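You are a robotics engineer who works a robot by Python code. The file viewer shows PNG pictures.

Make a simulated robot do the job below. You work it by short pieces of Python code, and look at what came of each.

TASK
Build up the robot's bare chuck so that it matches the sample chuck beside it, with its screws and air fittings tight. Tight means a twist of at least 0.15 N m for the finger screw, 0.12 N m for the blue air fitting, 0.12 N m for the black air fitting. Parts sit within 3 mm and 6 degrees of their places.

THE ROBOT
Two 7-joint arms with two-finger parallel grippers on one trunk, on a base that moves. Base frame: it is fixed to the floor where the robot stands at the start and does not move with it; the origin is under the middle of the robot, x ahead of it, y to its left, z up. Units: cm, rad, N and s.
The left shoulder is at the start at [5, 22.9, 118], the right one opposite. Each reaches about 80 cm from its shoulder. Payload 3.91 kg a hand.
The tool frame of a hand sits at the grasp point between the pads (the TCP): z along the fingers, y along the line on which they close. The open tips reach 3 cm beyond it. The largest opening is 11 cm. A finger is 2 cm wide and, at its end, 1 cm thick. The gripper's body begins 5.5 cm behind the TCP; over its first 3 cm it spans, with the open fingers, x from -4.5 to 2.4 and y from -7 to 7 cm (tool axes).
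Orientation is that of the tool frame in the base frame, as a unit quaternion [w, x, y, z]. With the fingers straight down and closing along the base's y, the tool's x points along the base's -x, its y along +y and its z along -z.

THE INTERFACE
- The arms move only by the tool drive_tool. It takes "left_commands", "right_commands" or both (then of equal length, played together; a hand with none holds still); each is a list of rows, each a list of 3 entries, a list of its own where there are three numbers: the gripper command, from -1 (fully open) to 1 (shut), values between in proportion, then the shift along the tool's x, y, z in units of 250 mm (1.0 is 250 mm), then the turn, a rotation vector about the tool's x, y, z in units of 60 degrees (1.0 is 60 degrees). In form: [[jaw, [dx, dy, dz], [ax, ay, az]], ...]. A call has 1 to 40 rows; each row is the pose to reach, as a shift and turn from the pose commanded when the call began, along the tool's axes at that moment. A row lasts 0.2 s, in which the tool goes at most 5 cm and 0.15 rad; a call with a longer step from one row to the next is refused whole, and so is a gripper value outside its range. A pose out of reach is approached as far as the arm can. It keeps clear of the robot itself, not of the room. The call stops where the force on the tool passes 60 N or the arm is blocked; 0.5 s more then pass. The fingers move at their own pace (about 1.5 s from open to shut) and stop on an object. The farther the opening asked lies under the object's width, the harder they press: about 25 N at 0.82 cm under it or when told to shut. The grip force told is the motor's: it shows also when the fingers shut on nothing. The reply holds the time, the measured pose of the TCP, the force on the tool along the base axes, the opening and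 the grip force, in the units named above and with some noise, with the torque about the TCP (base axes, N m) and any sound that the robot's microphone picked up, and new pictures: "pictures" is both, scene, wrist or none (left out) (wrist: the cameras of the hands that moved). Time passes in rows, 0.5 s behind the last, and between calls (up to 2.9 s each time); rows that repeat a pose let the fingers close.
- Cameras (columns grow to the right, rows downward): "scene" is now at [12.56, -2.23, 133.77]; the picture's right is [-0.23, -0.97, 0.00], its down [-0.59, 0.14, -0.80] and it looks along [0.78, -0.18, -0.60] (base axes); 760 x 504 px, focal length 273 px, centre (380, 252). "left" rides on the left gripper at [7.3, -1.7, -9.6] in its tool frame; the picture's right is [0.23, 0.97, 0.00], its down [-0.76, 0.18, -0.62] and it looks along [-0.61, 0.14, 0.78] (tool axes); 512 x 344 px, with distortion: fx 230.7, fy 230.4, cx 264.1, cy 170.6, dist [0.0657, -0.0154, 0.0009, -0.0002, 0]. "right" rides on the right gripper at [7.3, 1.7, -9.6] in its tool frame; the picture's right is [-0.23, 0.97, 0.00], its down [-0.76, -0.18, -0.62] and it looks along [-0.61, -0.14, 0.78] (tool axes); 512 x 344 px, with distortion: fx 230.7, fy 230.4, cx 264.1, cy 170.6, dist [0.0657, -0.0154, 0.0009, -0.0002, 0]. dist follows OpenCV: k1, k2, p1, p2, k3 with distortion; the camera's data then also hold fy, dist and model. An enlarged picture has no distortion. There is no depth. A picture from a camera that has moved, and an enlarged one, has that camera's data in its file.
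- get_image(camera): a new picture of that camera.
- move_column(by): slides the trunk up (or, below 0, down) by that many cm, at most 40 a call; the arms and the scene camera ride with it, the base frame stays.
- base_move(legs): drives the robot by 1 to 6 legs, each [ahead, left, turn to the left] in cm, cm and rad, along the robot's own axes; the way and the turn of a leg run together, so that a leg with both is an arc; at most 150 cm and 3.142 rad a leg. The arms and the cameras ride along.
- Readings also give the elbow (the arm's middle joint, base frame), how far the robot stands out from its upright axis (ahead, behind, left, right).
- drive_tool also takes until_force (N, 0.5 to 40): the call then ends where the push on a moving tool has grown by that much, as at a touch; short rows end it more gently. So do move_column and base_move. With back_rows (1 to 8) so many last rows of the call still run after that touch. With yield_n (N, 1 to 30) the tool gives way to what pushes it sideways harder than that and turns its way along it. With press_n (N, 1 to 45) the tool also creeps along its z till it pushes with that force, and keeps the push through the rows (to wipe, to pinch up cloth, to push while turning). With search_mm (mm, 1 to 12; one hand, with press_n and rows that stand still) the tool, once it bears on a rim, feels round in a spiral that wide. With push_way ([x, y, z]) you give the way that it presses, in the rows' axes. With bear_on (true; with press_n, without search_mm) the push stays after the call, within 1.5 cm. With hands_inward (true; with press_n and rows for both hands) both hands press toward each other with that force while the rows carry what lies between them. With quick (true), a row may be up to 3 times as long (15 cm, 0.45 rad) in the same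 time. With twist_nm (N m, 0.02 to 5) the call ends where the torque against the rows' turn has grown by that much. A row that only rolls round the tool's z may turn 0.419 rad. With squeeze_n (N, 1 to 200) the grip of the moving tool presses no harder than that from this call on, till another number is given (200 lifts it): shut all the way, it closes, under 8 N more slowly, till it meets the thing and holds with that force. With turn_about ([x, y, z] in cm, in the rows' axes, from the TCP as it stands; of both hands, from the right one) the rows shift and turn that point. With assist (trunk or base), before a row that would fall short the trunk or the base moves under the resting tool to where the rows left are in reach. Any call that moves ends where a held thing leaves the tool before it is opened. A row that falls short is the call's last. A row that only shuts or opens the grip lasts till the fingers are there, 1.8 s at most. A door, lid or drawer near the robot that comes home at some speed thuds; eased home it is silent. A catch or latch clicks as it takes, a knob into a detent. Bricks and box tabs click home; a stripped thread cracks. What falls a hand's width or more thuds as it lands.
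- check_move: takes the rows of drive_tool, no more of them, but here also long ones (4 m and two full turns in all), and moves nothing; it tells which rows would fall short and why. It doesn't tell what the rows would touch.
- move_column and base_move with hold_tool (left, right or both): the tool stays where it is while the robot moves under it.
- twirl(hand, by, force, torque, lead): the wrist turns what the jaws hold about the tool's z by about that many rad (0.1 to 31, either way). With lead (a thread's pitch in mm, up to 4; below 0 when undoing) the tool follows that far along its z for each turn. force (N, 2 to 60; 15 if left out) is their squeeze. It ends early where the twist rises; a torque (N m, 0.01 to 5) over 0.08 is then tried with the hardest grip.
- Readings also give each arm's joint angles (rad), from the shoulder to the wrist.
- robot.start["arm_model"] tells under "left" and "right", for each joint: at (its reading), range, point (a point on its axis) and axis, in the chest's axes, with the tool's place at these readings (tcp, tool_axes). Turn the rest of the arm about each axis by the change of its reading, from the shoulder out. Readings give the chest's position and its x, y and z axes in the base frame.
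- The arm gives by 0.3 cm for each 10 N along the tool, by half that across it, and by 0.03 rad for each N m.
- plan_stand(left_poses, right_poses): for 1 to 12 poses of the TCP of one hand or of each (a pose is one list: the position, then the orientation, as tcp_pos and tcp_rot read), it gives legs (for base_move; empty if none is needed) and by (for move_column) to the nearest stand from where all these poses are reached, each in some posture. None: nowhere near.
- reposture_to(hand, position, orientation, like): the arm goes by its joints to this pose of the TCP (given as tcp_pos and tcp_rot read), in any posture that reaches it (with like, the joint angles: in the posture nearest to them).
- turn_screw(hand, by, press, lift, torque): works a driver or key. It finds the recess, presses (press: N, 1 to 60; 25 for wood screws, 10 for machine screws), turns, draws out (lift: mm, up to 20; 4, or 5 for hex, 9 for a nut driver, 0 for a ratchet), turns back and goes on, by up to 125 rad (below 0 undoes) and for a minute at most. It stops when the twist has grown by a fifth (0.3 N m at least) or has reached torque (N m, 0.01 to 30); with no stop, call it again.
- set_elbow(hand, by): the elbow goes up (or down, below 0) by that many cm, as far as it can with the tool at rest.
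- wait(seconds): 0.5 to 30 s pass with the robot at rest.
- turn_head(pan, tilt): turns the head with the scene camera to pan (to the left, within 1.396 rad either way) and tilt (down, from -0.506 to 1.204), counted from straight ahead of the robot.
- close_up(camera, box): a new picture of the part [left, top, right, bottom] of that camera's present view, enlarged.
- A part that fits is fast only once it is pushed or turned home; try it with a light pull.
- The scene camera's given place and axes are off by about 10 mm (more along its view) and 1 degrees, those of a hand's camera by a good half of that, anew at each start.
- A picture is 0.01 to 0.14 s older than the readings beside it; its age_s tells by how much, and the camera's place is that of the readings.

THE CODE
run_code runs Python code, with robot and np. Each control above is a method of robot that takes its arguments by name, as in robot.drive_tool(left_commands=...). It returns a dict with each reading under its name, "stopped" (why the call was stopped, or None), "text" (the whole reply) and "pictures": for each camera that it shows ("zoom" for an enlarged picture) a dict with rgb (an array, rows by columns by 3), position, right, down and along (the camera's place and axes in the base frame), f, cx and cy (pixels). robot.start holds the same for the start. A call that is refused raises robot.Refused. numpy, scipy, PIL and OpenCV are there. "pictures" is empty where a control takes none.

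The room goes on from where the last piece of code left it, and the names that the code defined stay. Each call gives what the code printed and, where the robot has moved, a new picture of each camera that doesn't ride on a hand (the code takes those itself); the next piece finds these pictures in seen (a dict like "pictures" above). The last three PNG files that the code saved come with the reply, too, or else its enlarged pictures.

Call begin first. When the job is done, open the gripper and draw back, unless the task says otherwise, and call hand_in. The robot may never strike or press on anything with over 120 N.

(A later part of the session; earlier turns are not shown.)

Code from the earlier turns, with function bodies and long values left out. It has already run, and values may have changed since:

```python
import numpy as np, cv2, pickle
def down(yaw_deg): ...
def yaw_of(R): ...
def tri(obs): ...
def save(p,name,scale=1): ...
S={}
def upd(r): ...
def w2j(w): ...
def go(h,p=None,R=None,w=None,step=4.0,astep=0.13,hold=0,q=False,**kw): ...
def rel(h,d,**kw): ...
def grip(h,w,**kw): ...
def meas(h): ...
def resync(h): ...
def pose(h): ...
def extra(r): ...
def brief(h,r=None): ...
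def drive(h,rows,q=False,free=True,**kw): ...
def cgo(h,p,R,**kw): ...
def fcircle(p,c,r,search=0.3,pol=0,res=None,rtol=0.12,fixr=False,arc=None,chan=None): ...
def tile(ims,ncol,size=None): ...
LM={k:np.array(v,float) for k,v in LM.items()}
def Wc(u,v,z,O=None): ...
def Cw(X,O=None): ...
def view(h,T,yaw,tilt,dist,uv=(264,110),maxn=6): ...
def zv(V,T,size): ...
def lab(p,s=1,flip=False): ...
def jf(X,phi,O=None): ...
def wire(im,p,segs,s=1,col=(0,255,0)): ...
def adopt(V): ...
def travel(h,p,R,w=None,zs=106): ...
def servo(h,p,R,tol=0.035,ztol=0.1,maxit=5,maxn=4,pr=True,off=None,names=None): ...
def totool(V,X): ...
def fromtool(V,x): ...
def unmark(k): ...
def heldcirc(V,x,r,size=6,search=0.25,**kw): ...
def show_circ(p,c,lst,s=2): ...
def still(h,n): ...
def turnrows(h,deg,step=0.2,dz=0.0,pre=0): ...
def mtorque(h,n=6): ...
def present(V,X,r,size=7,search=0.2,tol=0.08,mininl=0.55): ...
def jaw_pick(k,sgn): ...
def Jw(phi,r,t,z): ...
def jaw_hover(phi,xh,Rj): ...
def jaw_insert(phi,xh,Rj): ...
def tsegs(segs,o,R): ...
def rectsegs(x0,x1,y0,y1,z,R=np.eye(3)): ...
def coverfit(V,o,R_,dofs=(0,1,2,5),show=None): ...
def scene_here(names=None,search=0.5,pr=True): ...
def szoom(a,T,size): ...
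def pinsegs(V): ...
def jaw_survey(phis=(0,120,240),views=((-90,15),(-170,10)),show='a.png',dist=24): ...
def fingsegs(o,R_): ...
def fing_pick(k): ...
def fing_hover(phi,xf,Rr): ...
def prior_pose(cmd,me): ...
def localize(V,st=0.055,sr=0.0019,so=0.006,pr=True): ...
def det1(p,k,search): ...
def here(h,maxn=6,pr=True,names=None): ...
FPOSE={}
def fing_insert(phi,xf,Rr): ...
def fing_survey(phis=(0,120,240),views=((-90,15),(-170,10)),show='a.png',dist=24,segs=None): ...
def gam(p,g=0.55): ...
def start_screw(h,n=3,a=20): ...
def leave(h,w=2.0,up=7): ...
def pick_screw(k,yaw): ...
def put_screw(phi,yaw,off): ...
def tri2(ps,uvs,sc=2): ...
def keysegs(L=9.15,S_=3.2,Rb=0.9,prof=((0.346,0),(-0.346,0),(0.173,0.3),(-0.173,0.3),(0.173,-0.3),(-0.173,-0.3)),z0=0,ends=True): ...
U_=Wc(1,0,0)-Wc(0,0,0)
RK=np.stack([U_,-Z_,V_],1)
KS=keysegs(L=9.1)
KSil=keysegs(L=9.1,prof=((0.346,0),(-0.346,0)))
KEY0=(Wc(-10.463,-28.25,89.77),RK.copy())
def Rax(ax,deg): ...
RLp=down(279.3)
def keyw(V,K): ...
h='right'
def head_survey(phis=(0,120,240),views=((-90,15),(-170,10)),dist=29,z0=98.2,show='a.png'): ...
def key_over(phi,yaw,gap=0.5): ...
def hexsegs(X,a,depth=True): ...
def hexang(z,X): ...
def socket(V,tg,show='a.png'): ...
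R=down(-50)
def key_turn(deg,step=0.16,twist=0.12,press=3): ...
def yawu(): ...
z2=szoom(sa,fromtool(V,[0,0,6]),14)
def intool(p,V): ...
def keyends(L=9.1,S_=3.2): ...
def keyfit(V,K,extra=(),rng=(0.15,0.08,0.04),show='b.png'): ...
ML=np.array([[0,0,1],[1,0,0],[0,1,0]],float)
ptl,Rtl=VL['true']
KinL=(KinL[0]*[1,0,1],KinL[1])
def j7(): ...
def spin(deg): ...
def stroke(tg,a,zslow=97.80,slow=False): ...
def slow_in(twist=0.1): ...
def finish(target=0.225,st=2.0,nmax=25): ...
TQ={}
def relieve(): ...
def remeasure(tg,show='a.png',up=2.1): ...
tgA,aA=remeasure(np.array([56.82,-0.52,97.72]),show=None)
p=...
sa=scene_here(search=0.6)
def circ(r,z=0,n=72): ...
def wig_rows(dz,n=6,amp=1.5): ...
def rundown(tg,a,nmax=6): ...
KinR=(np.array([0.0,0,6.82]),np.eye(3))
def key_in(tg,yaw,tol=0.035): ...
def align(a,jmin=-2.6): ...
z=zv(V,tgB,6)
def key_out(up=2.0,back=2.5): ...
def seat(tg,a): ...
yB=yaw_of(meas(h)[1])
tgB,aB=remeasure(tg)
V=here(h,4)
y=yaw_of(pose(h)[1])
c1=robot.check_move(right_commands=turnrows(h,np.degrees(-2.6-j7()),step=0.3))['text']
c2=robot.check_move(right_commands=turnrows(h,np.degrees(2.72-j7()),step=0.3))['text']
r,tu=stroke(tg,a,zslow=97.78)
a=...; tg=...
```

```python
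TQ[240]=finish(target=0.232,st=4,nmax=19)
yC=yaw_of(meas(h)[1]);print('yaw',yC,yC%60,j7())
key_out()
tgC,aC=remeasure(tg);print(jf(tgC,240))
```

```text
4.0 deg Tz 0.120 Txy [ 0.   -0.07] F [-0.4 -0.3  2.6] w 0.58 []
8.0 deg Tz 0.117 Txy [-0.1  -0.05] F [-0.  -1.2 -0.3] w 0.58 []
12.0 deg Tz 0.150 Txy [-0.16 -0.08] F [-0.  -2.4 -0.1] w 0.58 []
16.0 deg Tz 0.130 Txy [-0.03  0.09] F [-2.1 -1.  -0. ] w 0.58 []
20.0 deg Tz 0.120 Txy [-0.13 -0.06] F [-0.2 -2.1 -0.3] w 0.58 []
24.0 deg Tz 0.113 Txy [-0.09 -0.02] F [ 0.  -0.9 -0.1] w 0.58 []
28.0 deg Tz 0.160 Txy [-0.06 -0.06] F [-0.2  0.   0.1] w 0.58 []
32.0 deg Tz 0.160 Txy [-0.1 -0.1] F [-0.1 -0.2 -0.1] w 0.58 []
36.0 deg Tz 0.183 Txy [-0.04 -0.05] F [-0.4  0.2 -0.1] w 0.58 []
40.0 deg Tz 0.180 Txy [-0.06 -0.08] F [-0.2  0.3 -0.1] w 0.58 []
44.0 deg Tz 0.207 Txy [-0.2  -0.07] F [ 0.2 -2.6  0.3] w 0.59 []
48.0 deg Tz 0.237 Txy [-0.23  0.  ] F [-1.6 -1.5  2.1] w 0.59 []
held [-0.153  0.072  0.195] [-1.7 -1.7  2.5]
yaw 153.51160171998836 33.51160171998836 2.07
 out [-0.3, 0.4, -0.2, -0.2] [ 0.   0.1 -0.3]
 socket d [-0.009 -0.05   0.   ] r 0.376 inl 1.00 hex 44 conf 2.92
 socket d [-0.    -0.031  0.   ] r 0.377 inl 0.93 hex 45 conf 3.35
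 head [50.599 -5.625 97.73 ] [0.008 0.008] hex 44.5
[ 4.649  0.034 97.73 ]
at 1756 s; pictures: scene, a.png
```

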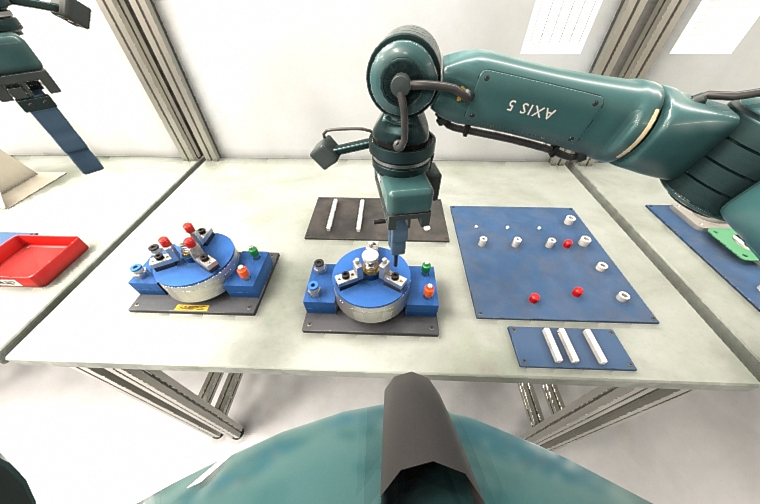

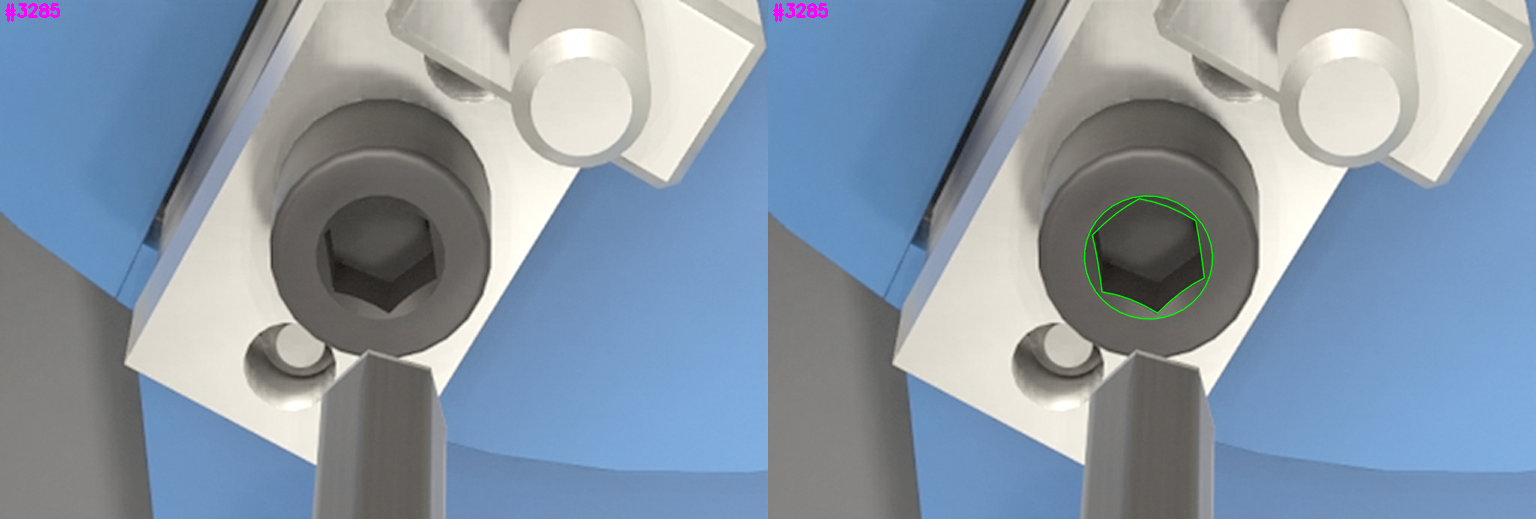

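```python
def finish2(target=0.222,st=3.0,nmax=12):
    tot=0;log=[]
    for i in range(nmax):
        assert j7()<2.85
        r=drive(h,turnrows(h,st,step=0.02),q=True,free=False);tot+=st
        T,F=mtorque(h,5);log.append(T[2])
        print('%.1f deg Tz %.3f'%(tot,T[2]),'Txy',T[:2].round(2),'F',F.round(1),'w',S['right_grip_width'],[l for l in extra(r) if 'joints allow' not in l])
        if len(log)>1 and np.mean(log[-2:])>target or T[2]>target+0.025: break
    T,F=mtorque(h,8);print('held',T.round(3),F.round(1));return T[2]
y=align(aC,jmin=-1.5);V,t=key_in(tgC,y);assert t[2]-tgC[2]<-0.35
TQ[240]=finish2();key_out()
tgC,aC=remeasure(tgC,show=None)
y=yaw_of(pose(h)[1])
travel(h,tgA+[0,0,2.1]-down(y)@KinR[0],down(y),zs=110)
tgA,aA=remeasure(tgA)
y=align(aA,jmin=-1.0);V,t=key_in(tgA,y);assert t[2]-tgA[2]<-0.35
TQ[0]=finish2();key_out()
tgA,aA=remeasure(tgA);print(TQ)
```

```text
aim err mm [-0.01  0.26] tip-top [-0.006 -0.048 -0.462] stop
3.0 deg Tz 0.002 Txy [0.02 0.01] F [-0.4  0.2 -0. ] w 0.58 []
6.0 deg Tz 0.044 Txy [0.04 0.05] F [-0.4  0.6 -0.2] w 0.58 []
9.0 deg Tz 0.156 Txy [0.13 0.03] F [-0.3  1.9 -0. ] w 0.58 []
12.0 deg Tz 0.194 Txy [ 0.04 -0.  ] F [ 0.1  0.  -0. ] w 0.59 []
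15.0 deg Tz 0.176 Txy [0.11 0.01] F [-0.5  1.9 -0.2] w 0.59 []
18.0 deg Tz 0.218 Txy [0.11 0.  ] F [-0.3  1.  -0.1] w 0.59 []
21.0 deg Tz 0.238 Txy [ 0.05 -0.02] F [ 0.2 -0.1  0.2] w 0.59 []
held [ 0.066 -0.01   0.216] [ 0.4 -0.1  0.2]
 out [-0.3, -0.4, -0.1, -0.2] [-0.2 -0.2 -0.2]
 socket d [-0.042  0.054  0.   ] r 0.377 inl 0.96 hex 35 conf 2.93
 socket d [-0.053  0.038  0.   ] r 0.377 inl 0.89 hex 35 conf 3.22
 head [50.552 -5.578 97.737] [0.009 0.009] hex 35.0
 socket d [-0.006  0.001  0.   ] r 0.376 inl 0.83 hex 45 conf 3.22
 socket d [0.012 0.006 0.   ] r 0.377 inl 0.96 hex 45 conf 3.37
 head [56.816 -0.493 97.769] [0.005 0.005] hex 45.0
 aim err mm [ 0.3  -0.05] tip-top [ 0.035  0.015 -0.498] stop
3.0 deg Tz 0.000 Txy [-0.02  0.03] F [-1.4 -0.2 -0.6] w 0.57 []
6.0 deg Tz 0.012 Txy [-0.04  0.12] F [-1.9 -0.5  0. ] w 0.57 []
9.0 deg Tz 0.084 Txy [-0.04  0.16] F [-2.6 -0.4 -0.4] w 0.57 []
12.0 deg Tz 0.194 Txy [-0.01  0.1 ] F [-2.5 -0.6 -0.3] w 0.58 []
15.0 deg Tz 0.190 Txy [ 0.03 -0.03] F [-0.2 -0.2  2.4] w 0.59 []
18.0 deg Tz 0.224 Txy [ 0.04 -0.11] F [0.3 0.  2.6] w 0.59 []
21.0 deg Tz 0.238 Txy [ 0.02 -0.  ] F [-1.4 -0.5 -0.2] w 0.6 []
held [ 0.016 -0.022  0.204] [-0.7 -0.2 -0.3]
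 out [-0.2, -0.6, -0.4, -0.4] [ 0.1 -0.3  0. ]
 socket d [0.03  0.002 0.   ] r 0.377 inl 0.92 hex 36 conf 3.54
 socket d [ 0.022 -0.049  0.   ] r 0.375 inl 1.00 hex 36 conf 3.00
 head [56.83  -0.519 97.703] [0.008 0.008] hex 36.0
{0: np.float64(0.20375), 120: np.float64(0.23249999999999998), 240: np.float64(0.21625)}
at 1865 s; pictures: scene, a.png
```

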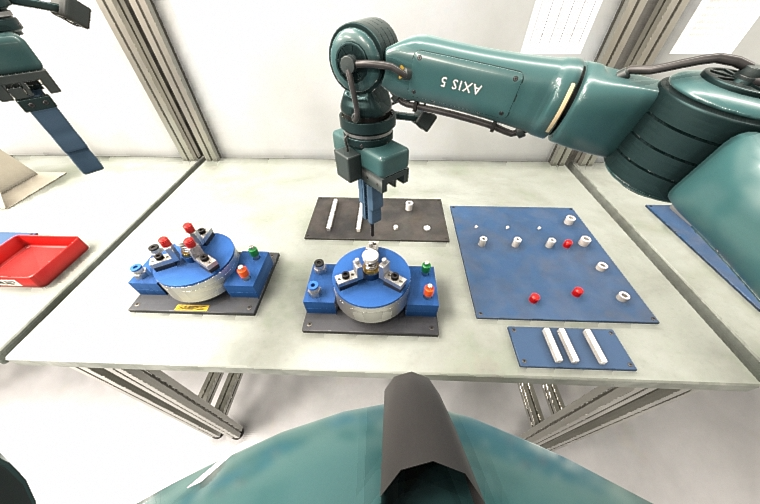

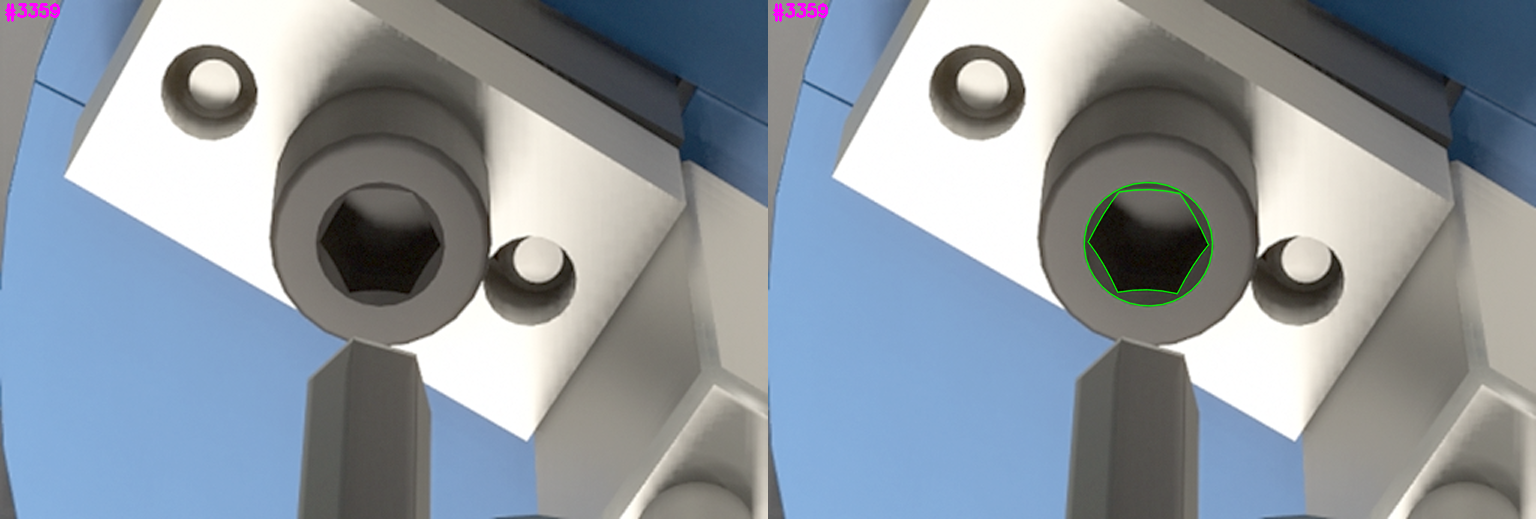

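```python
rel(h,[0,0,4],q=True)
spin(yawu()+150)
cgo('right',[56,-16,113],down(-150),q=True,step=2.5)
r=upd(robot.base_move(legs=[[-3,-12,0]]));print([l for l in r['text'].split('\n') if l.startswith(('robot','stopped'))],r['stopped'])
resync('left');resync('right')
r=upd(robot.turn_head(pan=-0.15,tilt=0.8))
Rh=Rax(U_,-45)@RK;oh=Wc(-2,-27.5,102.5)
RRc=Rh@KinR[1].T;pRc=oh-RRc@KinR[0]
RLc=Rh@ML.T;kl=np.array([0.3,0,2.25]);pLc=oh-RLc@kl
cgo('right',pRc+[0,-2,4],RRc,step=2.5,astep=0.1,q=True)
cgo('right',pRc,RRc,step=1.5,hold=1,q=True)
cgo('left',[50,0,119],down(255),w=3,step=3,astep=0.14,q=True)
cgo('left',pLc-RLc[:,2]*9,RLc,step=2.5,astep=0.1,q=True)
cgo('left',pLc-RLc[:,2]*3,RLc,step=1.0,hold=2,q=True)
VR=here('right',5);adopt(VR);VL=here('left',5);adopt(VL)
ok_,Rk_=keyw(VR,KinR)
z3=zv(VL,ok_-Rk_[:,2]*2,9);save(wire(lab(gam(z3,0.7),2),z3,tsegs(KS,ok_,Rk_),2),'b.png')
```

```text
['robot x, y, heading: [9.72, -23.61, 0.153]'] None
loc right ['r1', 'K4', 'K2', 'M1', 'K1'] true-cmd mm [ 0.13 -0.98  0.51] sd [0.19 0.2  0.11] max 0.04 chi 5
loc left ['r2', 'K3', 'K4', 'r3', 'M4'] true-cmd mm [ 0.28  0.35 -0.72] sd [0.21 0.16 0.18] max 0.05 chi 7
at 1884 s; pictures: scene, b.png
```

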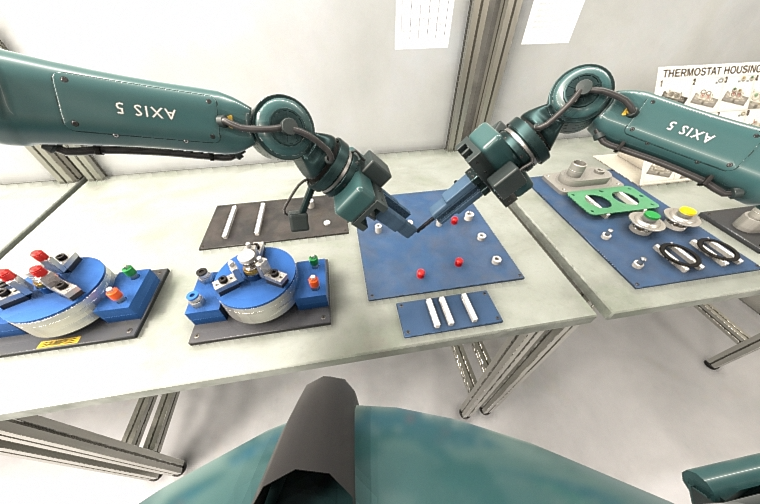

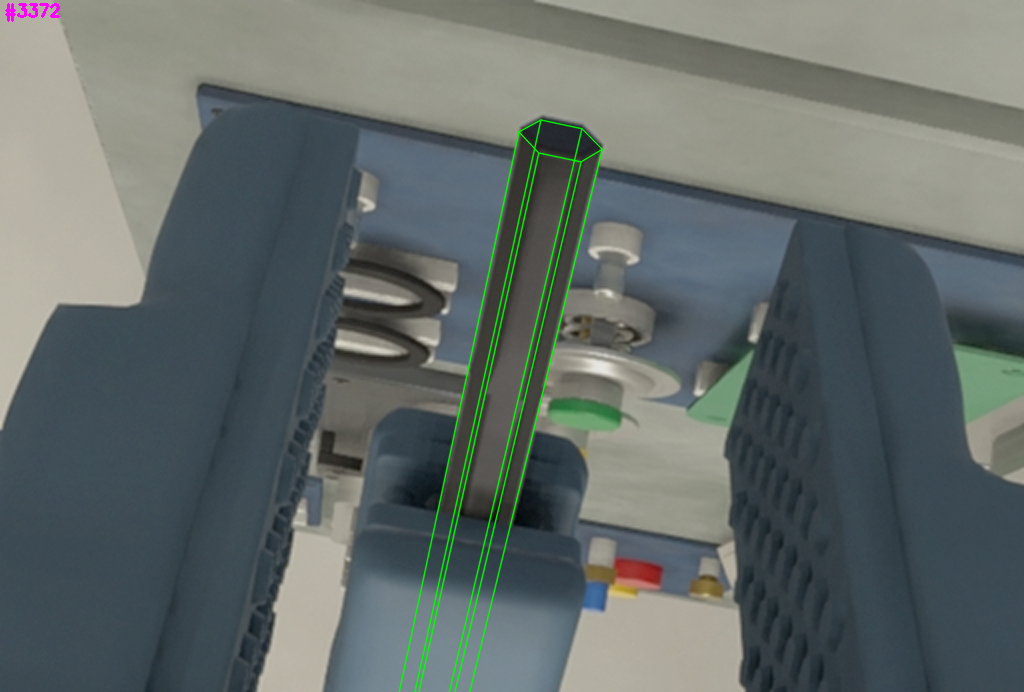

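```python
RLc=Rk_@ML.T;pLc=ok_-RLc@kl
r=go('left',pLc,RLc,step=0.5,hold=1,free=False,until_force=3,q=True)
VL=servo('left',pLc,RLc,tol=0.05,ztol=0.06,maxn=5,maxit=3)
drive('left',[[w2j(1.2),[0,0,0],[0,0,0]]],q=True)
grip('left',0,squeeze_n=6)
drive('left',still('left',4),squeeze_n=200)
assert 0.45<S['left_grip_width']<0.75 and S['left_grip_force']>20
VL=here('left',5);VR=here('right',5);ok_,Rk_=keyw(VR,KinR)
ptl,Rtl=VL['true'];KinL=(Rtl.T@(ok_-ptl)*[1,0,1],Rtl.T@Rk_);print(KinL)
grip('right',3.0)
p,R=pose('right');go('right',p-R[:,2]*8,R,step=1.0,hold=1,q=True)
VL=here('left',5);VR=here('right',5);adopt(VL);adopt(VR)
oh,Rh=keyw(VL,KinL)
z=zv(VR,oh-Rh[:,2]*6,14);save(wire(lab(gam(z,0.7),2),z,tsegs(KS,oh,Rh),2),'a.png')
sa=scene_here(search=0.6);z2=szoom(sa,oh-Rh[:,2]*5,16);save(wire(lab(z2,1.5),z2,tsegs(KS,oh,Rh),1.5),'b.png')
```

```text
servo ['r2', 'K3', 'K4', 'r3', 'M4'] err mm [-0.2  -0.46 -0.23] deg [-0.03  0.25  0.19] sd [0.19 0.15 0.16]
left p=[ 54.51 -27.54 104.47] cmd=[ 54.54 -27.43 104.39] yaw=-80.6 tilt=[-44.5  -6.7] F=[0.5, -0.4, -0.1] T=[-0.01, -0.04, 0.01] w=0.6 g=18.7 stop=None
left p=[ 54.51 -27.54 104.47] cmd=[ 54.54 -27.43 104.39] yaw=-80.6 tilt=[-44.5  -6.7] F=[0.2, -0.5, 0.9] T=[0.0, 0.01, -0.02] w=0.6 g=18.8 stop=None
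Traceback (most recent call last):
  File "code167", line 7, in <module>
    assert 0.45<S['left_grip_width']<0.75 and S['left_grip_force']>20
           ^^^^^^^^^^^^^^^^^^^^^^^^^^^^^^^^^^^^^^^^^^^^^^^^^^^^^^^^^^
AssertionError
at 1888 s; pictures: scene, 5646_zoom.png, 5647_zoom.png, 5648_zoom.png
```

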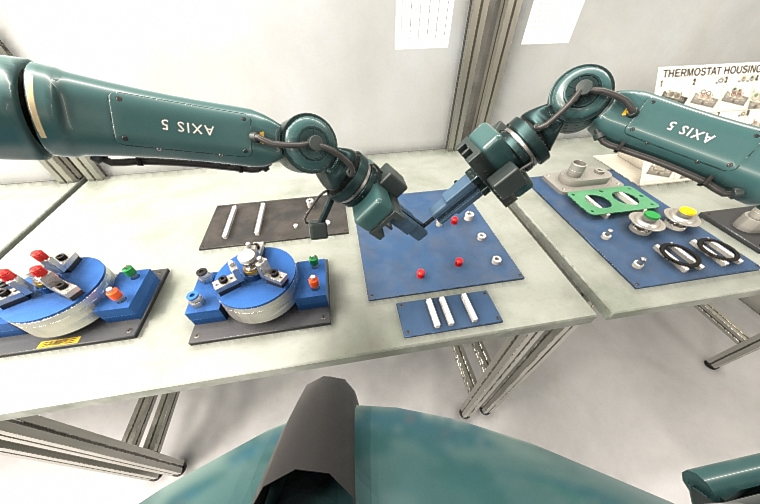

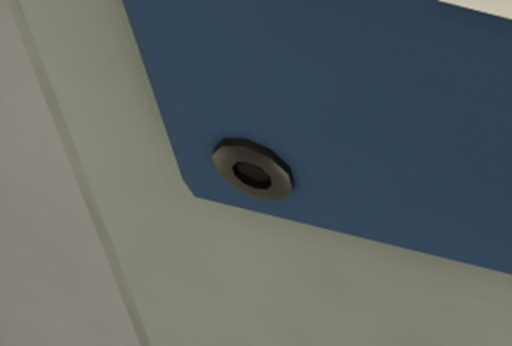

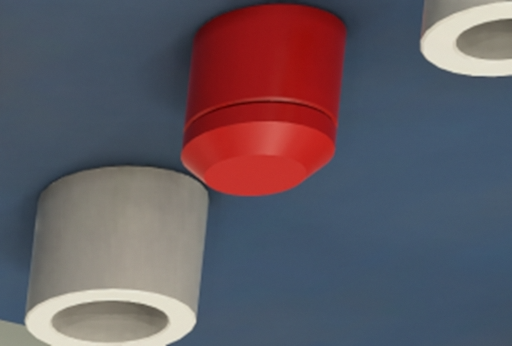

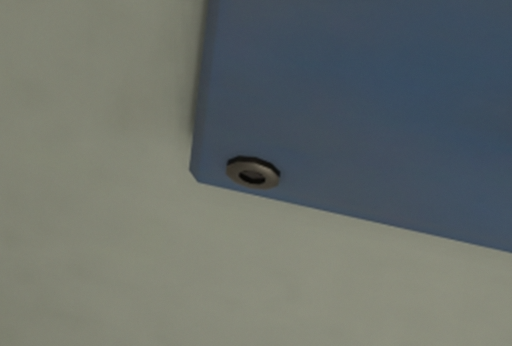

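```python
drive('left',still('left',5),squeeze_n=200)
assert 0.45<S['left_grip_width']<0.75 and S['left_grip_force']>17
VL=here('left',5);VR=here('right',5);ok_,Rk_=keyw(VR,KinR)
ptl,Rtl=VL['true'];KinL=(Rtl.T@(ok_-ptl)*[1,0,1],Rtl.T@Rk_);print(KinL)
grip('right',3.0)
p,R=pose('right');go('right',p-R[:,2]*8,R,step=1.0,hold=1,q=True)
VL=here('left',5);VR=here('right',5);adopt(VL);adopt(VR)
oh,Rh=keyw(VL,KinL)
z=zv(VR,oh-Rh[:,2]*6,14);save(wire(lab(gam(z,0.7),2),z,tsegs(KS,oh,Rh),2),'a.png')
sa=scene_here(search=0.6);z2=szoom(sa,oh-Rh[:,2]*5,16);save(wire(lab(z2,1.5),z2,tsegs(KS,oh,Rh),1.5),'b.png');brief('left')
```

```text
left p=[ 54.52 -27.53 104.47] cmd=[ 54.54 -27.43 104.39] yaw=-80.5 tilt=[-44.5  -6.7] F=[-0.3, -0.5, 0.1] T=[0.01, 0.05, 0.06] w=0.6 g=19.0 stop=None
loc left ['r2', 'K3', 'K4', 'r3', 'M4'] true-cmd mm [ 0.06 -0.12 -0.16] sd [0.19 0.15 0.16] max 0.03 chi 3
loc right ['r1', 'K4', 'K2', 'M1', 'K1'] true-cmd mm [ 0.43 -0.1  -0.1 ] sd [0.19 0.2  0.11] max 0.03 chi 3
(array([0.278, 0.   , 2.288]), array([[-0.   , -0.   ,  1.   ],
       [ 1.   ,  0.011,  0.   ],
       [-0.011,  1.   ,  0.   ]]))
right p=[ 55.62 -33.56 107.37] cmd=[ 55.51 -33.6  107.38] yaw=-170.5 tilt=[44.3  7.4] F=[-1.0, -0.1, 0.9] T=[-0.02, -0.03, -0.01] w=2.95 g=0.1 stop=None
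loc left ['r2', 'K3', 'K4', 'r3', 'M4'] true-cmd mm [ 0.21 -0.08 -0.23] sd [0.19 0.15 0.16] max 0.04 chi 5
loc right ['K3', 'r1', 'K4', 'K2', 'K1'] true-cmd mm [ 0.48 -0.34 -1.38] sd [0.24 0.22 0.18] max 0.04 chi 6
scene ['B1', 'B4', 'M1', 'M4', 'C1', 'C4', 'S4', 'K1'] [-0.229  0.818  1.054] [ 0.47  -0.002  0.438] max mm 0.08
left p=[ 54.53 -27.53 104.46] cmd=[ 54.56 -27.44 104.36] yaw=-80.6 tilt=[-44.5  -6.7] F=[-0.6, -0.2, 0.6] T=[0.01, -0.01, 0.03] w=0.6 g=18.9 stop=None
at 1893 s; pictures: scene, a.png, b.png
```

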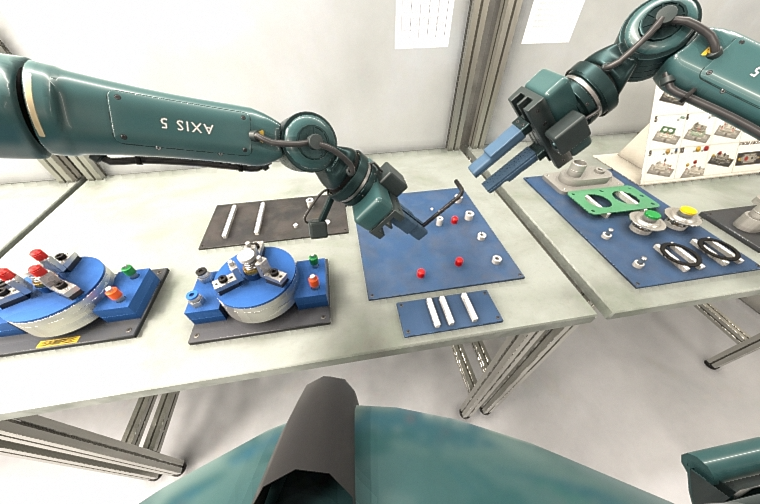

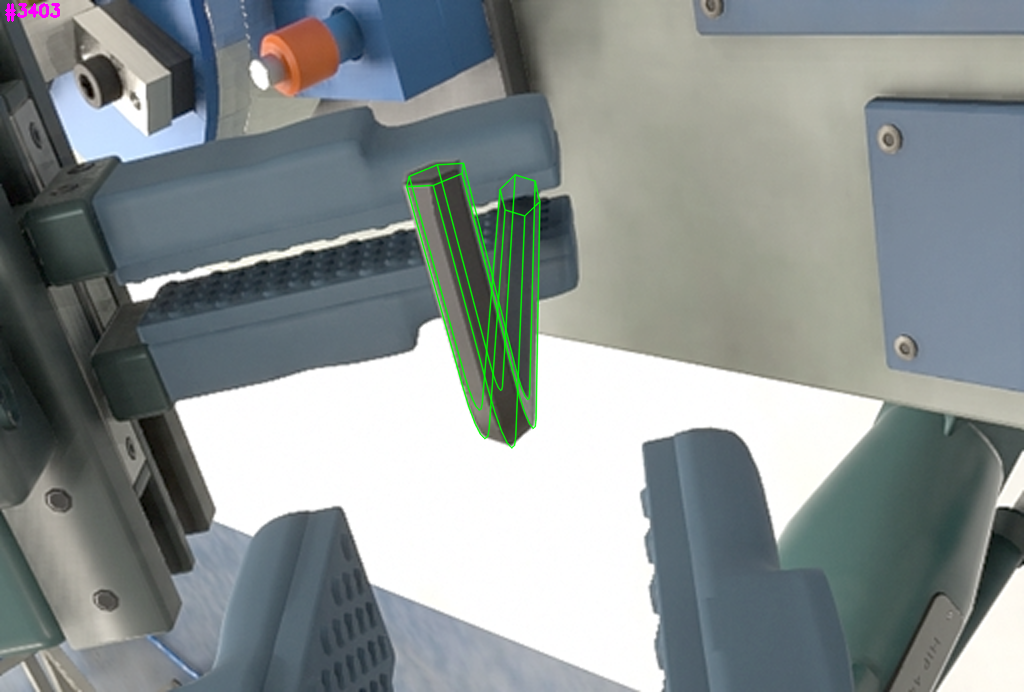

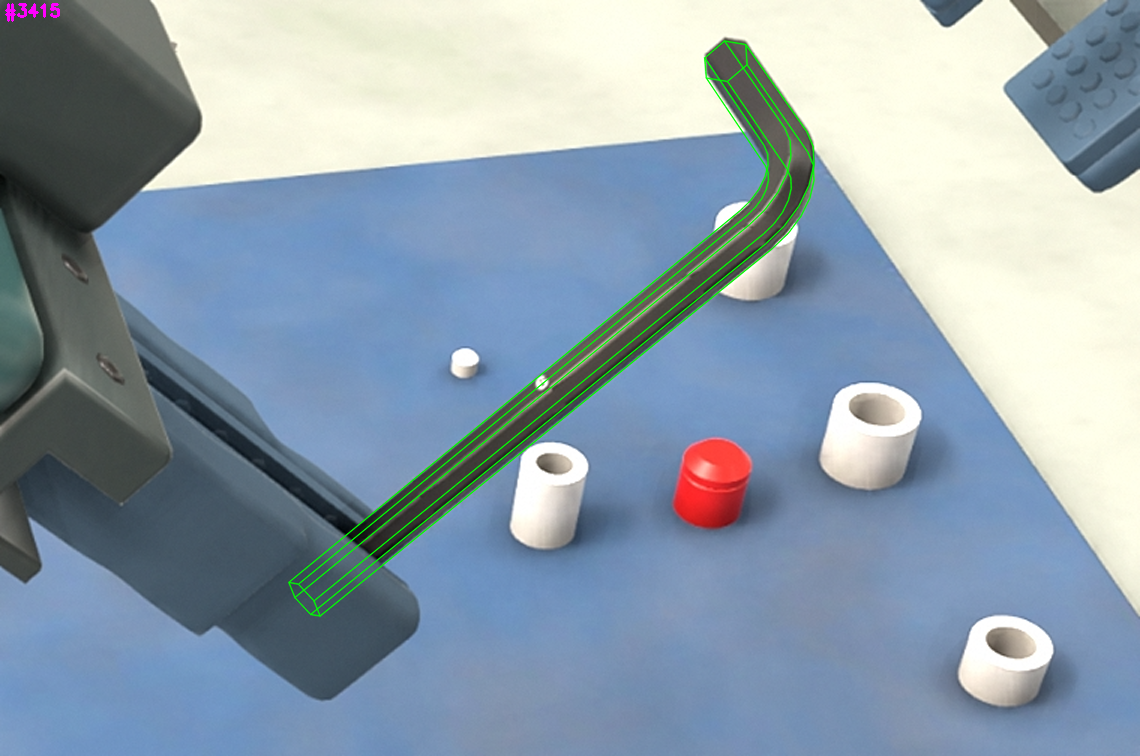

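```python
cgo('right',[56,-54,114],down(-170.7),w=8,step=2.5,astep=0.1,q=True)
h='left';ko=Wc(-10.463,-27.85,89.77)
pk=ko-RLp@KinL[0]
cgo(h,Wc(-5,-28,101),RLp,step=1.5,astep=0.08,q=True)
cgo(h,pk+[0,0,2],RLp,step=1.5,hold=1,q=True)
V=servo(h,pk+[0,0,2],RLp,tol=0.1,ztol=0.2,maxit=2)
go(h,pk+[0,0,0.4],RLp,step=0.3,hold=1,q=True,free=False,until_force=3)
V=servo(h,pk+[0,0,0.4],RLp,tol=0.07,maxit=3)
sa=scene_here(search=0.6);z=szoom(sa,Wc(-10,-33,89.8),14);save(wire(lab(z,1.5),z,tsegs(KSil,*keyw(V,KinL)),1.5),'b.png')
r=rel(h,[0,0,-0.55],step=0.08,free=False,until_force=2)
V=here(h,4);print(Cw(keyw(V,KinL)[0]))
sa=scene_here(search=0.6);z=szoom(sa,Wc(-10,-33,89.8),14);save(wire(lab(z,1.5),z,tsegs(KSil,ko,RK),1.5),'a.png')
```

```text
servo ['K1', 'K2', 'r1'] err mm [-0.06  2.25 -0.21] deg [0.09 0.31 0.  ] sd [0.09 0.11 0.19]
 servo ['K1', 'K2', 'r1'] err mm [0.04 0.3  0.03] deg [ 0.05  0.22 -0.07] sd [0.09 0.11 0.19]
 servo ['K1', 'K2', 'r1'] err mm [ 0.3  -1.17 -0.56] deg [ 0.02 -0.22 -0.07] sd [0.07 0.09 0.18]
 servo ['K1', 'K2', 'r1'] err mm [ 0.12 -0.2  -0.49] deg [ 0.12 -0.25 -0.08] sd [0.07 0.09 0.18]
scene ['B1', 'B4', 'M1', 'M4', 'M2', 'C1', 'C4', 'S4', 'K1', 'C3'] [-0.234  0.803  1.06 ] [0.461 0.01  0.44 ] max mm 0.13
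left p=[ 46.41 -30.84  92.17] cmd=[ 46.41 -30.84  92.17] yaw=-80.7 tilt=[-0.1  0.2] F=[-0.4, 0.2, 0.7] T=[0.03, 0.01, 0.01] w=0.6 g=18.9 stop=stopped in row 7 (left hand): the force on the tool changed by as much as was asked; the commanded pose now lies on the row's line, as far along as the tool got | stopped in row 7 (left hand): the force on the tool changed by as much as was asked; the commanded pose now lies on the row's line, as far along as the tool got
loc left ['K1', 'K2', 'r1'] true-cmd mm [-0.19  1.14 -0.97] sd [0.07 0.08 0.18] max 0.03 chi 9
[-10.516 -27.858  89.785]
scene ['B1', 'B4', 'M1', 'M4', 'C1', 'C4', 'S4', 'K1', 'C3'] [-0.236  0.805  1.061] [0.461 0.009 0.437] max mm 0.11
at 1904 s; pictures: scene, b.png, a.png
```

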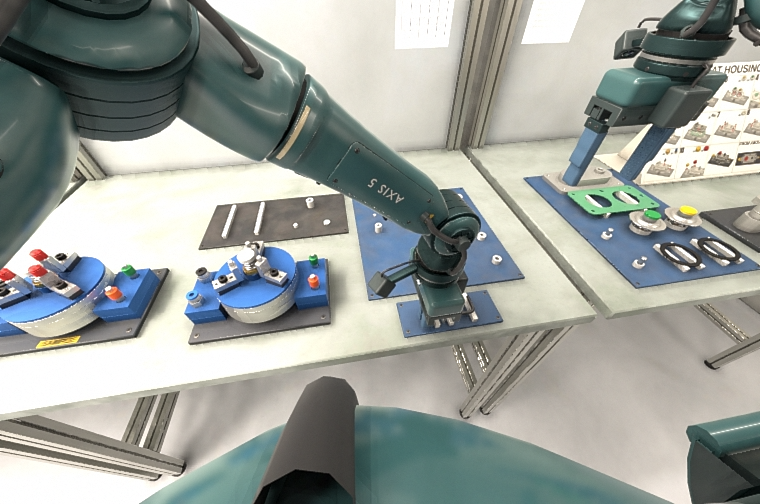

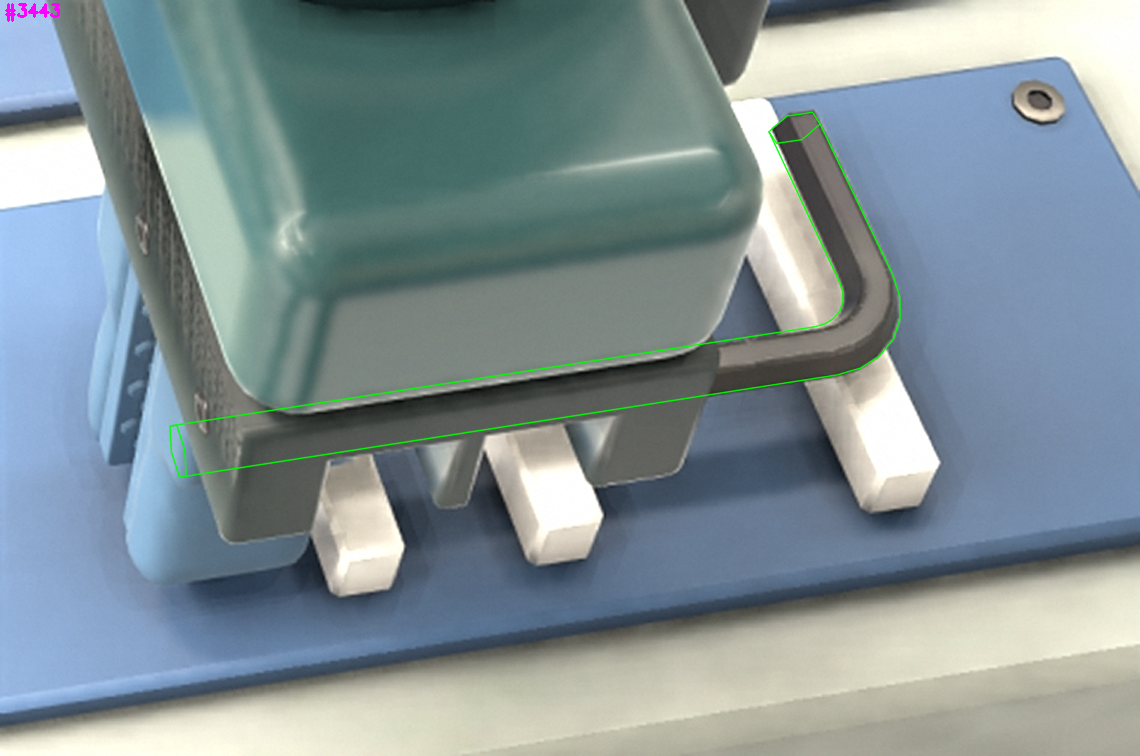

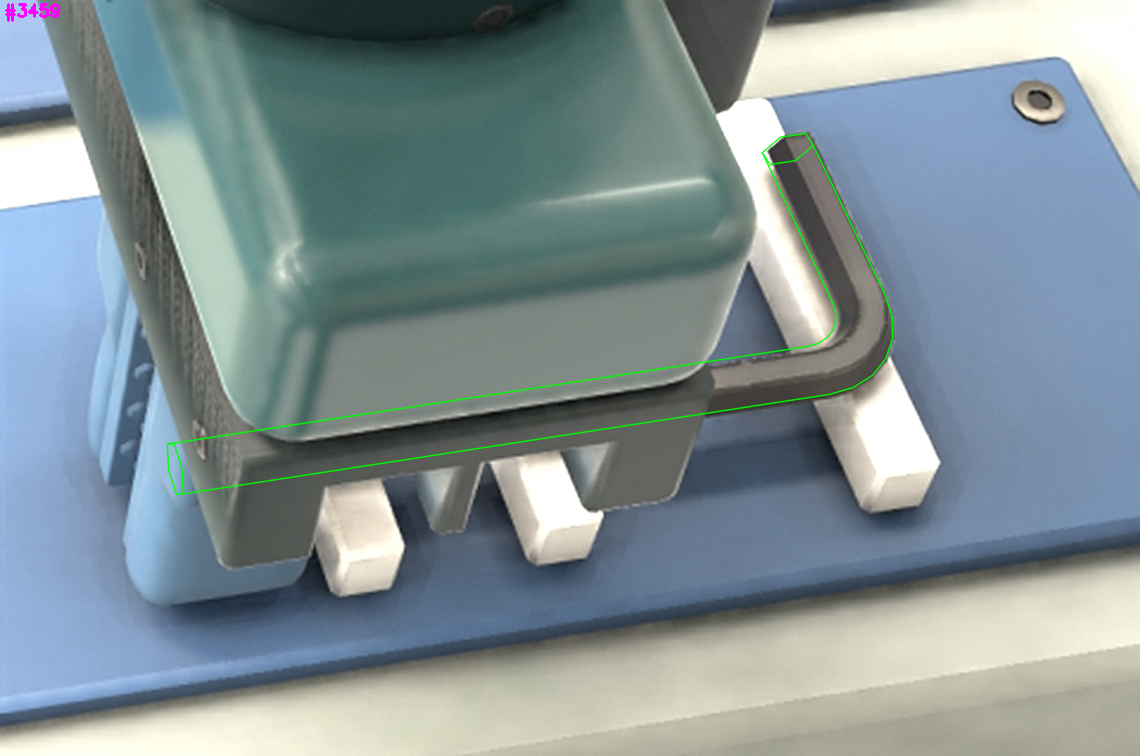

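```python
grip(h,2.2);rel(h,[0,0,4],step=0.8,q=True,hold=1)
V=here(h,4);z=zv(V,Wc(-10,-32,89.8),14);save(wire(lab(gam(z,0.7),2),z,tsegs(KSil,*KEY0),2),'b.png')
rel(h,[0,0,10],step=2,q=True)
cgo('left',[52,-5,117],down(270),w=11,step=3,astep=0.12,q=True)
cgo('left',[46,24,118],down(150),step=3,astep=0.14,q=True)
cgo('right',[56,-36,113],down(-150),w=6,step=3,astep=0.1,q=True)
r=upd(robot.base_move(legs=[[6,11,0]]));print([l for l in r['text'].split('\n') if l.startswith(('robot','stopped'))],r['stopped'])
resync('left');resync('right');h='right'
r=upd(robot.turn_head(pan=0.05,tilt=0.8))
def stud_survey(phis=(0,120,240),views=((-90,15),(-170,10),(-30,10)),dist=24,r=0.247,z0=100.22,show='a.png'):
    VJ=[];out={}
    for yw,tl in views:
        V=view('right',Wc(0,0,100),yw,tl,dist,uv=(264,100));adopt(V)
        VJ.append({phi:zv(V,Jw(phi,2.5,0,z0),4.5) for phi in phis})
    ims=[]
    for phi in phis:
        ps=[vj[phi] for vj in VJ];c=Jw(phi,2.5,0,z0)
        os_=[fcircle(p,c,r,0.25,0,rtol=0.08) for p in ps]
        good=[(p,)+tuple(o['uv']) for p,o in zip(ps,os_) if o is not None and o['inl']>0.6 and abs(o['r']-r)<0.02]
        X,e=tri(good)
        print(phi,jf(X,phi),e.round(3),[(round(float(o['r']),3),round(float(o['inl']),2)) for o in os_ if o]);out[phi]=X
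        ims+=[show_circ(p,X,[(r,X[2])],1) for p in ps]
    save(tile(ims,len(views)),show);return out,VJ
ST,VJ=stud_survey()
```

```text
left p=[ 46.41 -30.59  92.16] cmd=[ 46.41 -30.84  92.17] yaw=-80.7 tilt=[-0.1  0.2] F=[0.6, -0.5, 0.3] T=[-0.02, 0.0, -0.01] w=2.18 g=0.0 stop=None
loc left ['K1', 'K2', 'r1', 'r2'] true-cmd mm [-0.13  0.92 -0.42] sd [0.11 0.11 0.2 ] max 0.08 chi 5
['robot x, y, heading: [13.28, -11.92, 0.151]'] None
loc right ['bf2', 'B1', 'B4', 'C4'] true-cmd mm [-0.49 -0.17 -0.27] sd [0.17 0.24 0.1 ] max 0.05 chi 5
loc right ['kf2', 'bf2', 'B3', 'B2', 'B4', 'M1'] true-cmd mm [0.92 0.17 0.5 ] sd [0.23 0.2  0.09] max 0.08 chi 7
loc right ['kf2', 'B2', 'B4', 'B3', 'C1', 'K2'] true-cmd mm [-0.03  0.53  0.04] sd [0.19 0.13 0.07] max 0.09 chi 10
0 [  2.57    0.113 100.254] [0.009 0.004 0.005] [(0.25, 1.0), (0.253, 1.0), (0.25, 1.0)]
120 [  2.475   0.144 100.254] [0.004 0.003 0.002] [(0.25, 1.0), (0.25, 1.0), (0.25, 0.97)]
240 [  2.514   0.107 100.255] [0.005 0.005 0.002] [(0.249, 0.97), (0.25, 0.93), (0.25, 0.99)]
at 1929 s; pictures: scene, b.png, a.png
```

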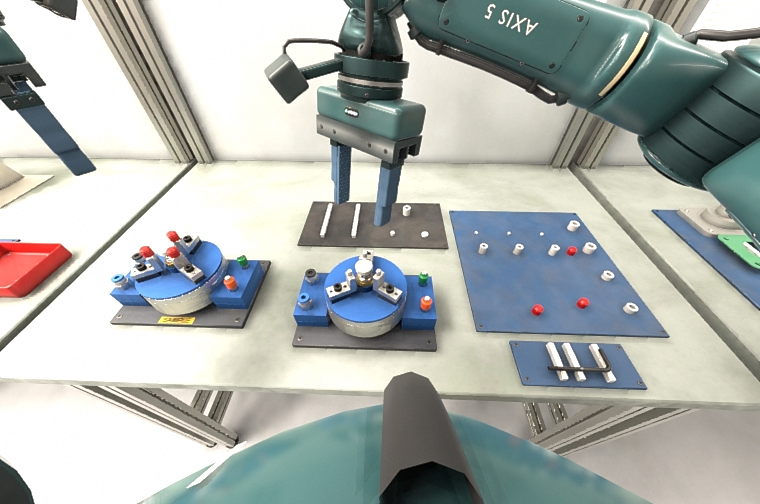

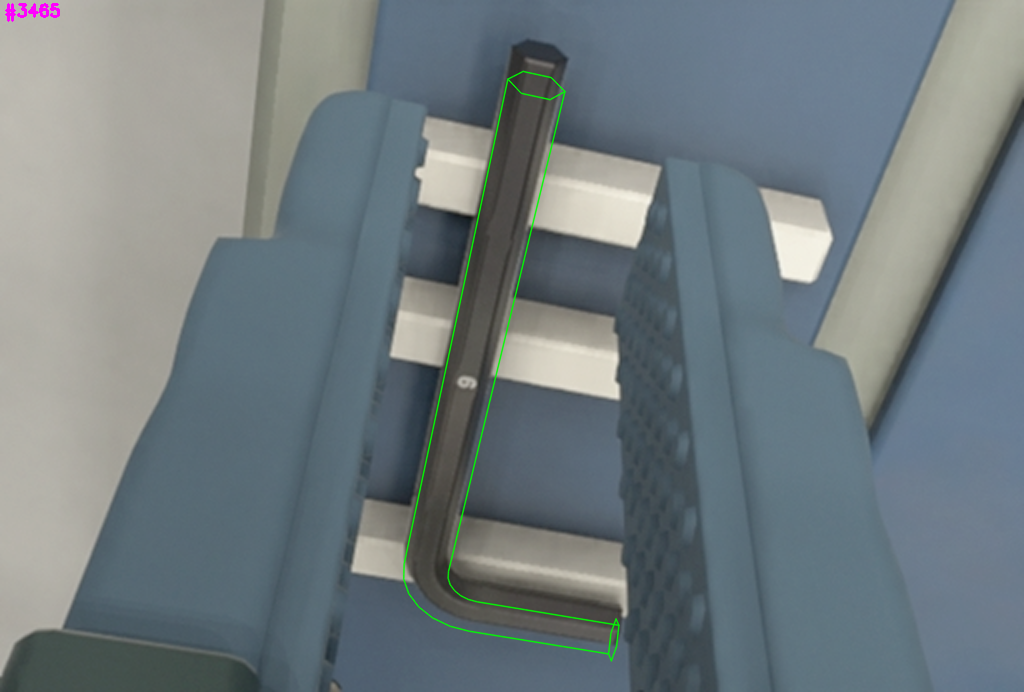

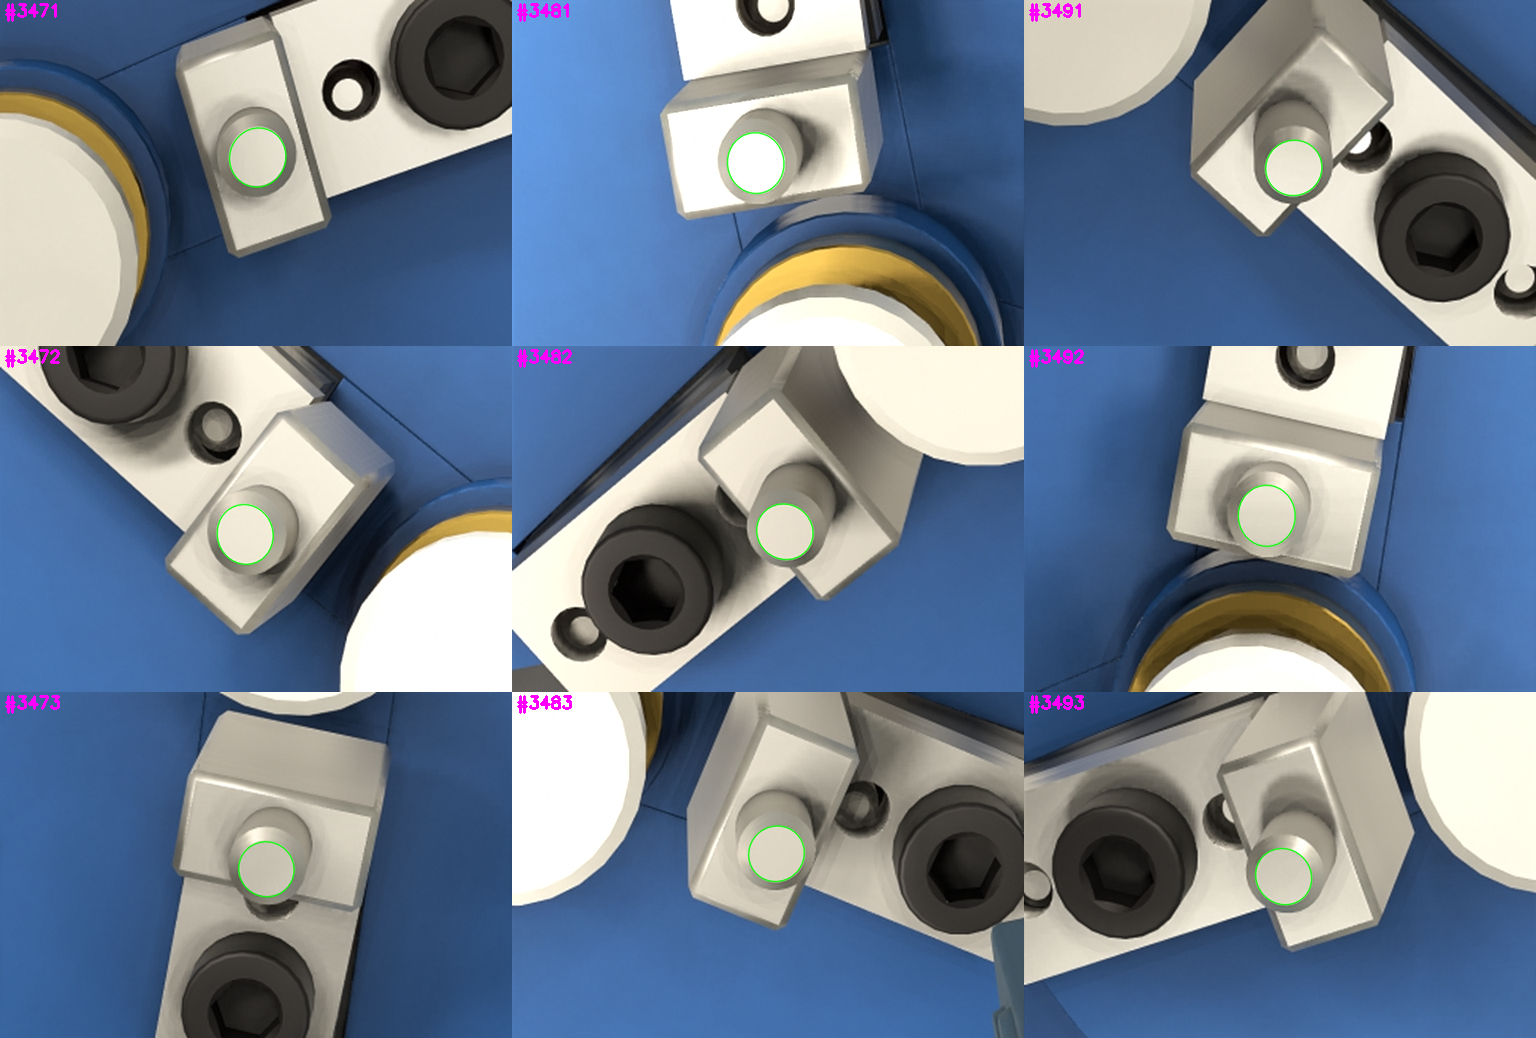

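```python
CP={k:LM[k].copy() for k in('r1','r2','r3')}
def pick_cap(k,yaw):
    R=down(yaw);c=CP[k];unmark(k);zt=88.46+0.45+3
    travel(h,[c[0],c[1],zt+3],R,w=2.7,zs=107)
    V=servo(h,[c[0],c[1],zt+3],R,tol=0.15,ztol=0.3)
    present(V,c,0.5,7,0.2,0.1,0.4)
    r=go(h,[c[0],c[1],zt],R,step=0.6,q=True,hold=1,free=False,until_force=4)
    if r['stopped']: raise Exception('touched')
    V=servo(h,[c[0],c[1],zt],R,tol=0.06,maxit=3)
    grip(h,0,squeeze_n=12)
    drive(h,still(h,2),q=True,squeeze_n=20)
    V=here(h,4);x0=totool(V,c);print('cap top in tool',x0)
    r=rel(h,[0,0,3.5],step=0.6,hold=1,free=False)
    V=here(h,4);adopt(V)
    x1,z=heldcirc(V,[x0[0],0,x0[2]],0.5,size=6,search=0.15)
    X=fromtool(V,x1);z=zv(V,X-[0,0,1.5],8)
    save(show_circ(z,X,[(0.5,X[2]),(0.75,X[2]-0.3),(0.75,X[2]-1.6)]),'a.png')
    return x0,x1
x0,x1=pick_cap('r3',-80.7)
```

```text
servo ['r2', 'M3', 'K3', 'M4'] err mm [ 2.37 -0.49 -0.31] deg [ 0.01 -0.36  0.25] sd [0.15 0.08 0.06]
 servo ['r2', 'M3', 'M4'] err mm [ 0.07  0.85 -0.48] deg [-0.08  0.16  0.23] sd [0.25 0.1  0.08]
 present? [-0.029 -0.007  0.   ] r 0.497 inl 0.97
 servo ['r2', 'M3', 'M4'] err mm [0.03 1.14 0.37] deg [-0.15  0.07 -0.22] sd [0.25 0.07 0.07]
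 servo ['r2', 'M3', 'M4'] err mm [0.18 0.42 0.49] deg [-0.16  0.09 -0.19] sd [0.25 0.07 0.07]
right p=[ 73.98 -41.28  91.91] cmd=[ 73.99 -41.21  91.86] yaw=-80.5 tilt=[-0.4  0. ] F=[0.5, -0.1, -0.7] T=[0.02, 0.02, 0.03] w=1.4 g=12.2 stop=None
loc right ['r2', 'M3', 'M4'] true-cmd mm [0.04 0.25 0.05] sd [0.25 0.07 0.07] max 0.02 chi 2
cap top in tool [0.027 0.022 1.81 ]
right p=[ 74.14 -41.1   95.33] cmd=[ 73.99 -41.21  95.36] yaw=-80.5 tilt=[-0.4  0. ] F=[0.0, 1.3, -0.3] T=[0.0, -0.01, 0.03] w=1.38 g=24.9 stop=None
loc right ['r2', 'M3', 'K3', 'M4'] true-cmd mm [ 0.54  0.81 -0.51] sd [0.15 0.08 0.06] max 0.04 chi 4
 held [0.02  0.009 1.81 ] r 0.497 inl 1.00
at 1941 s; pictures: scene, a.png
```

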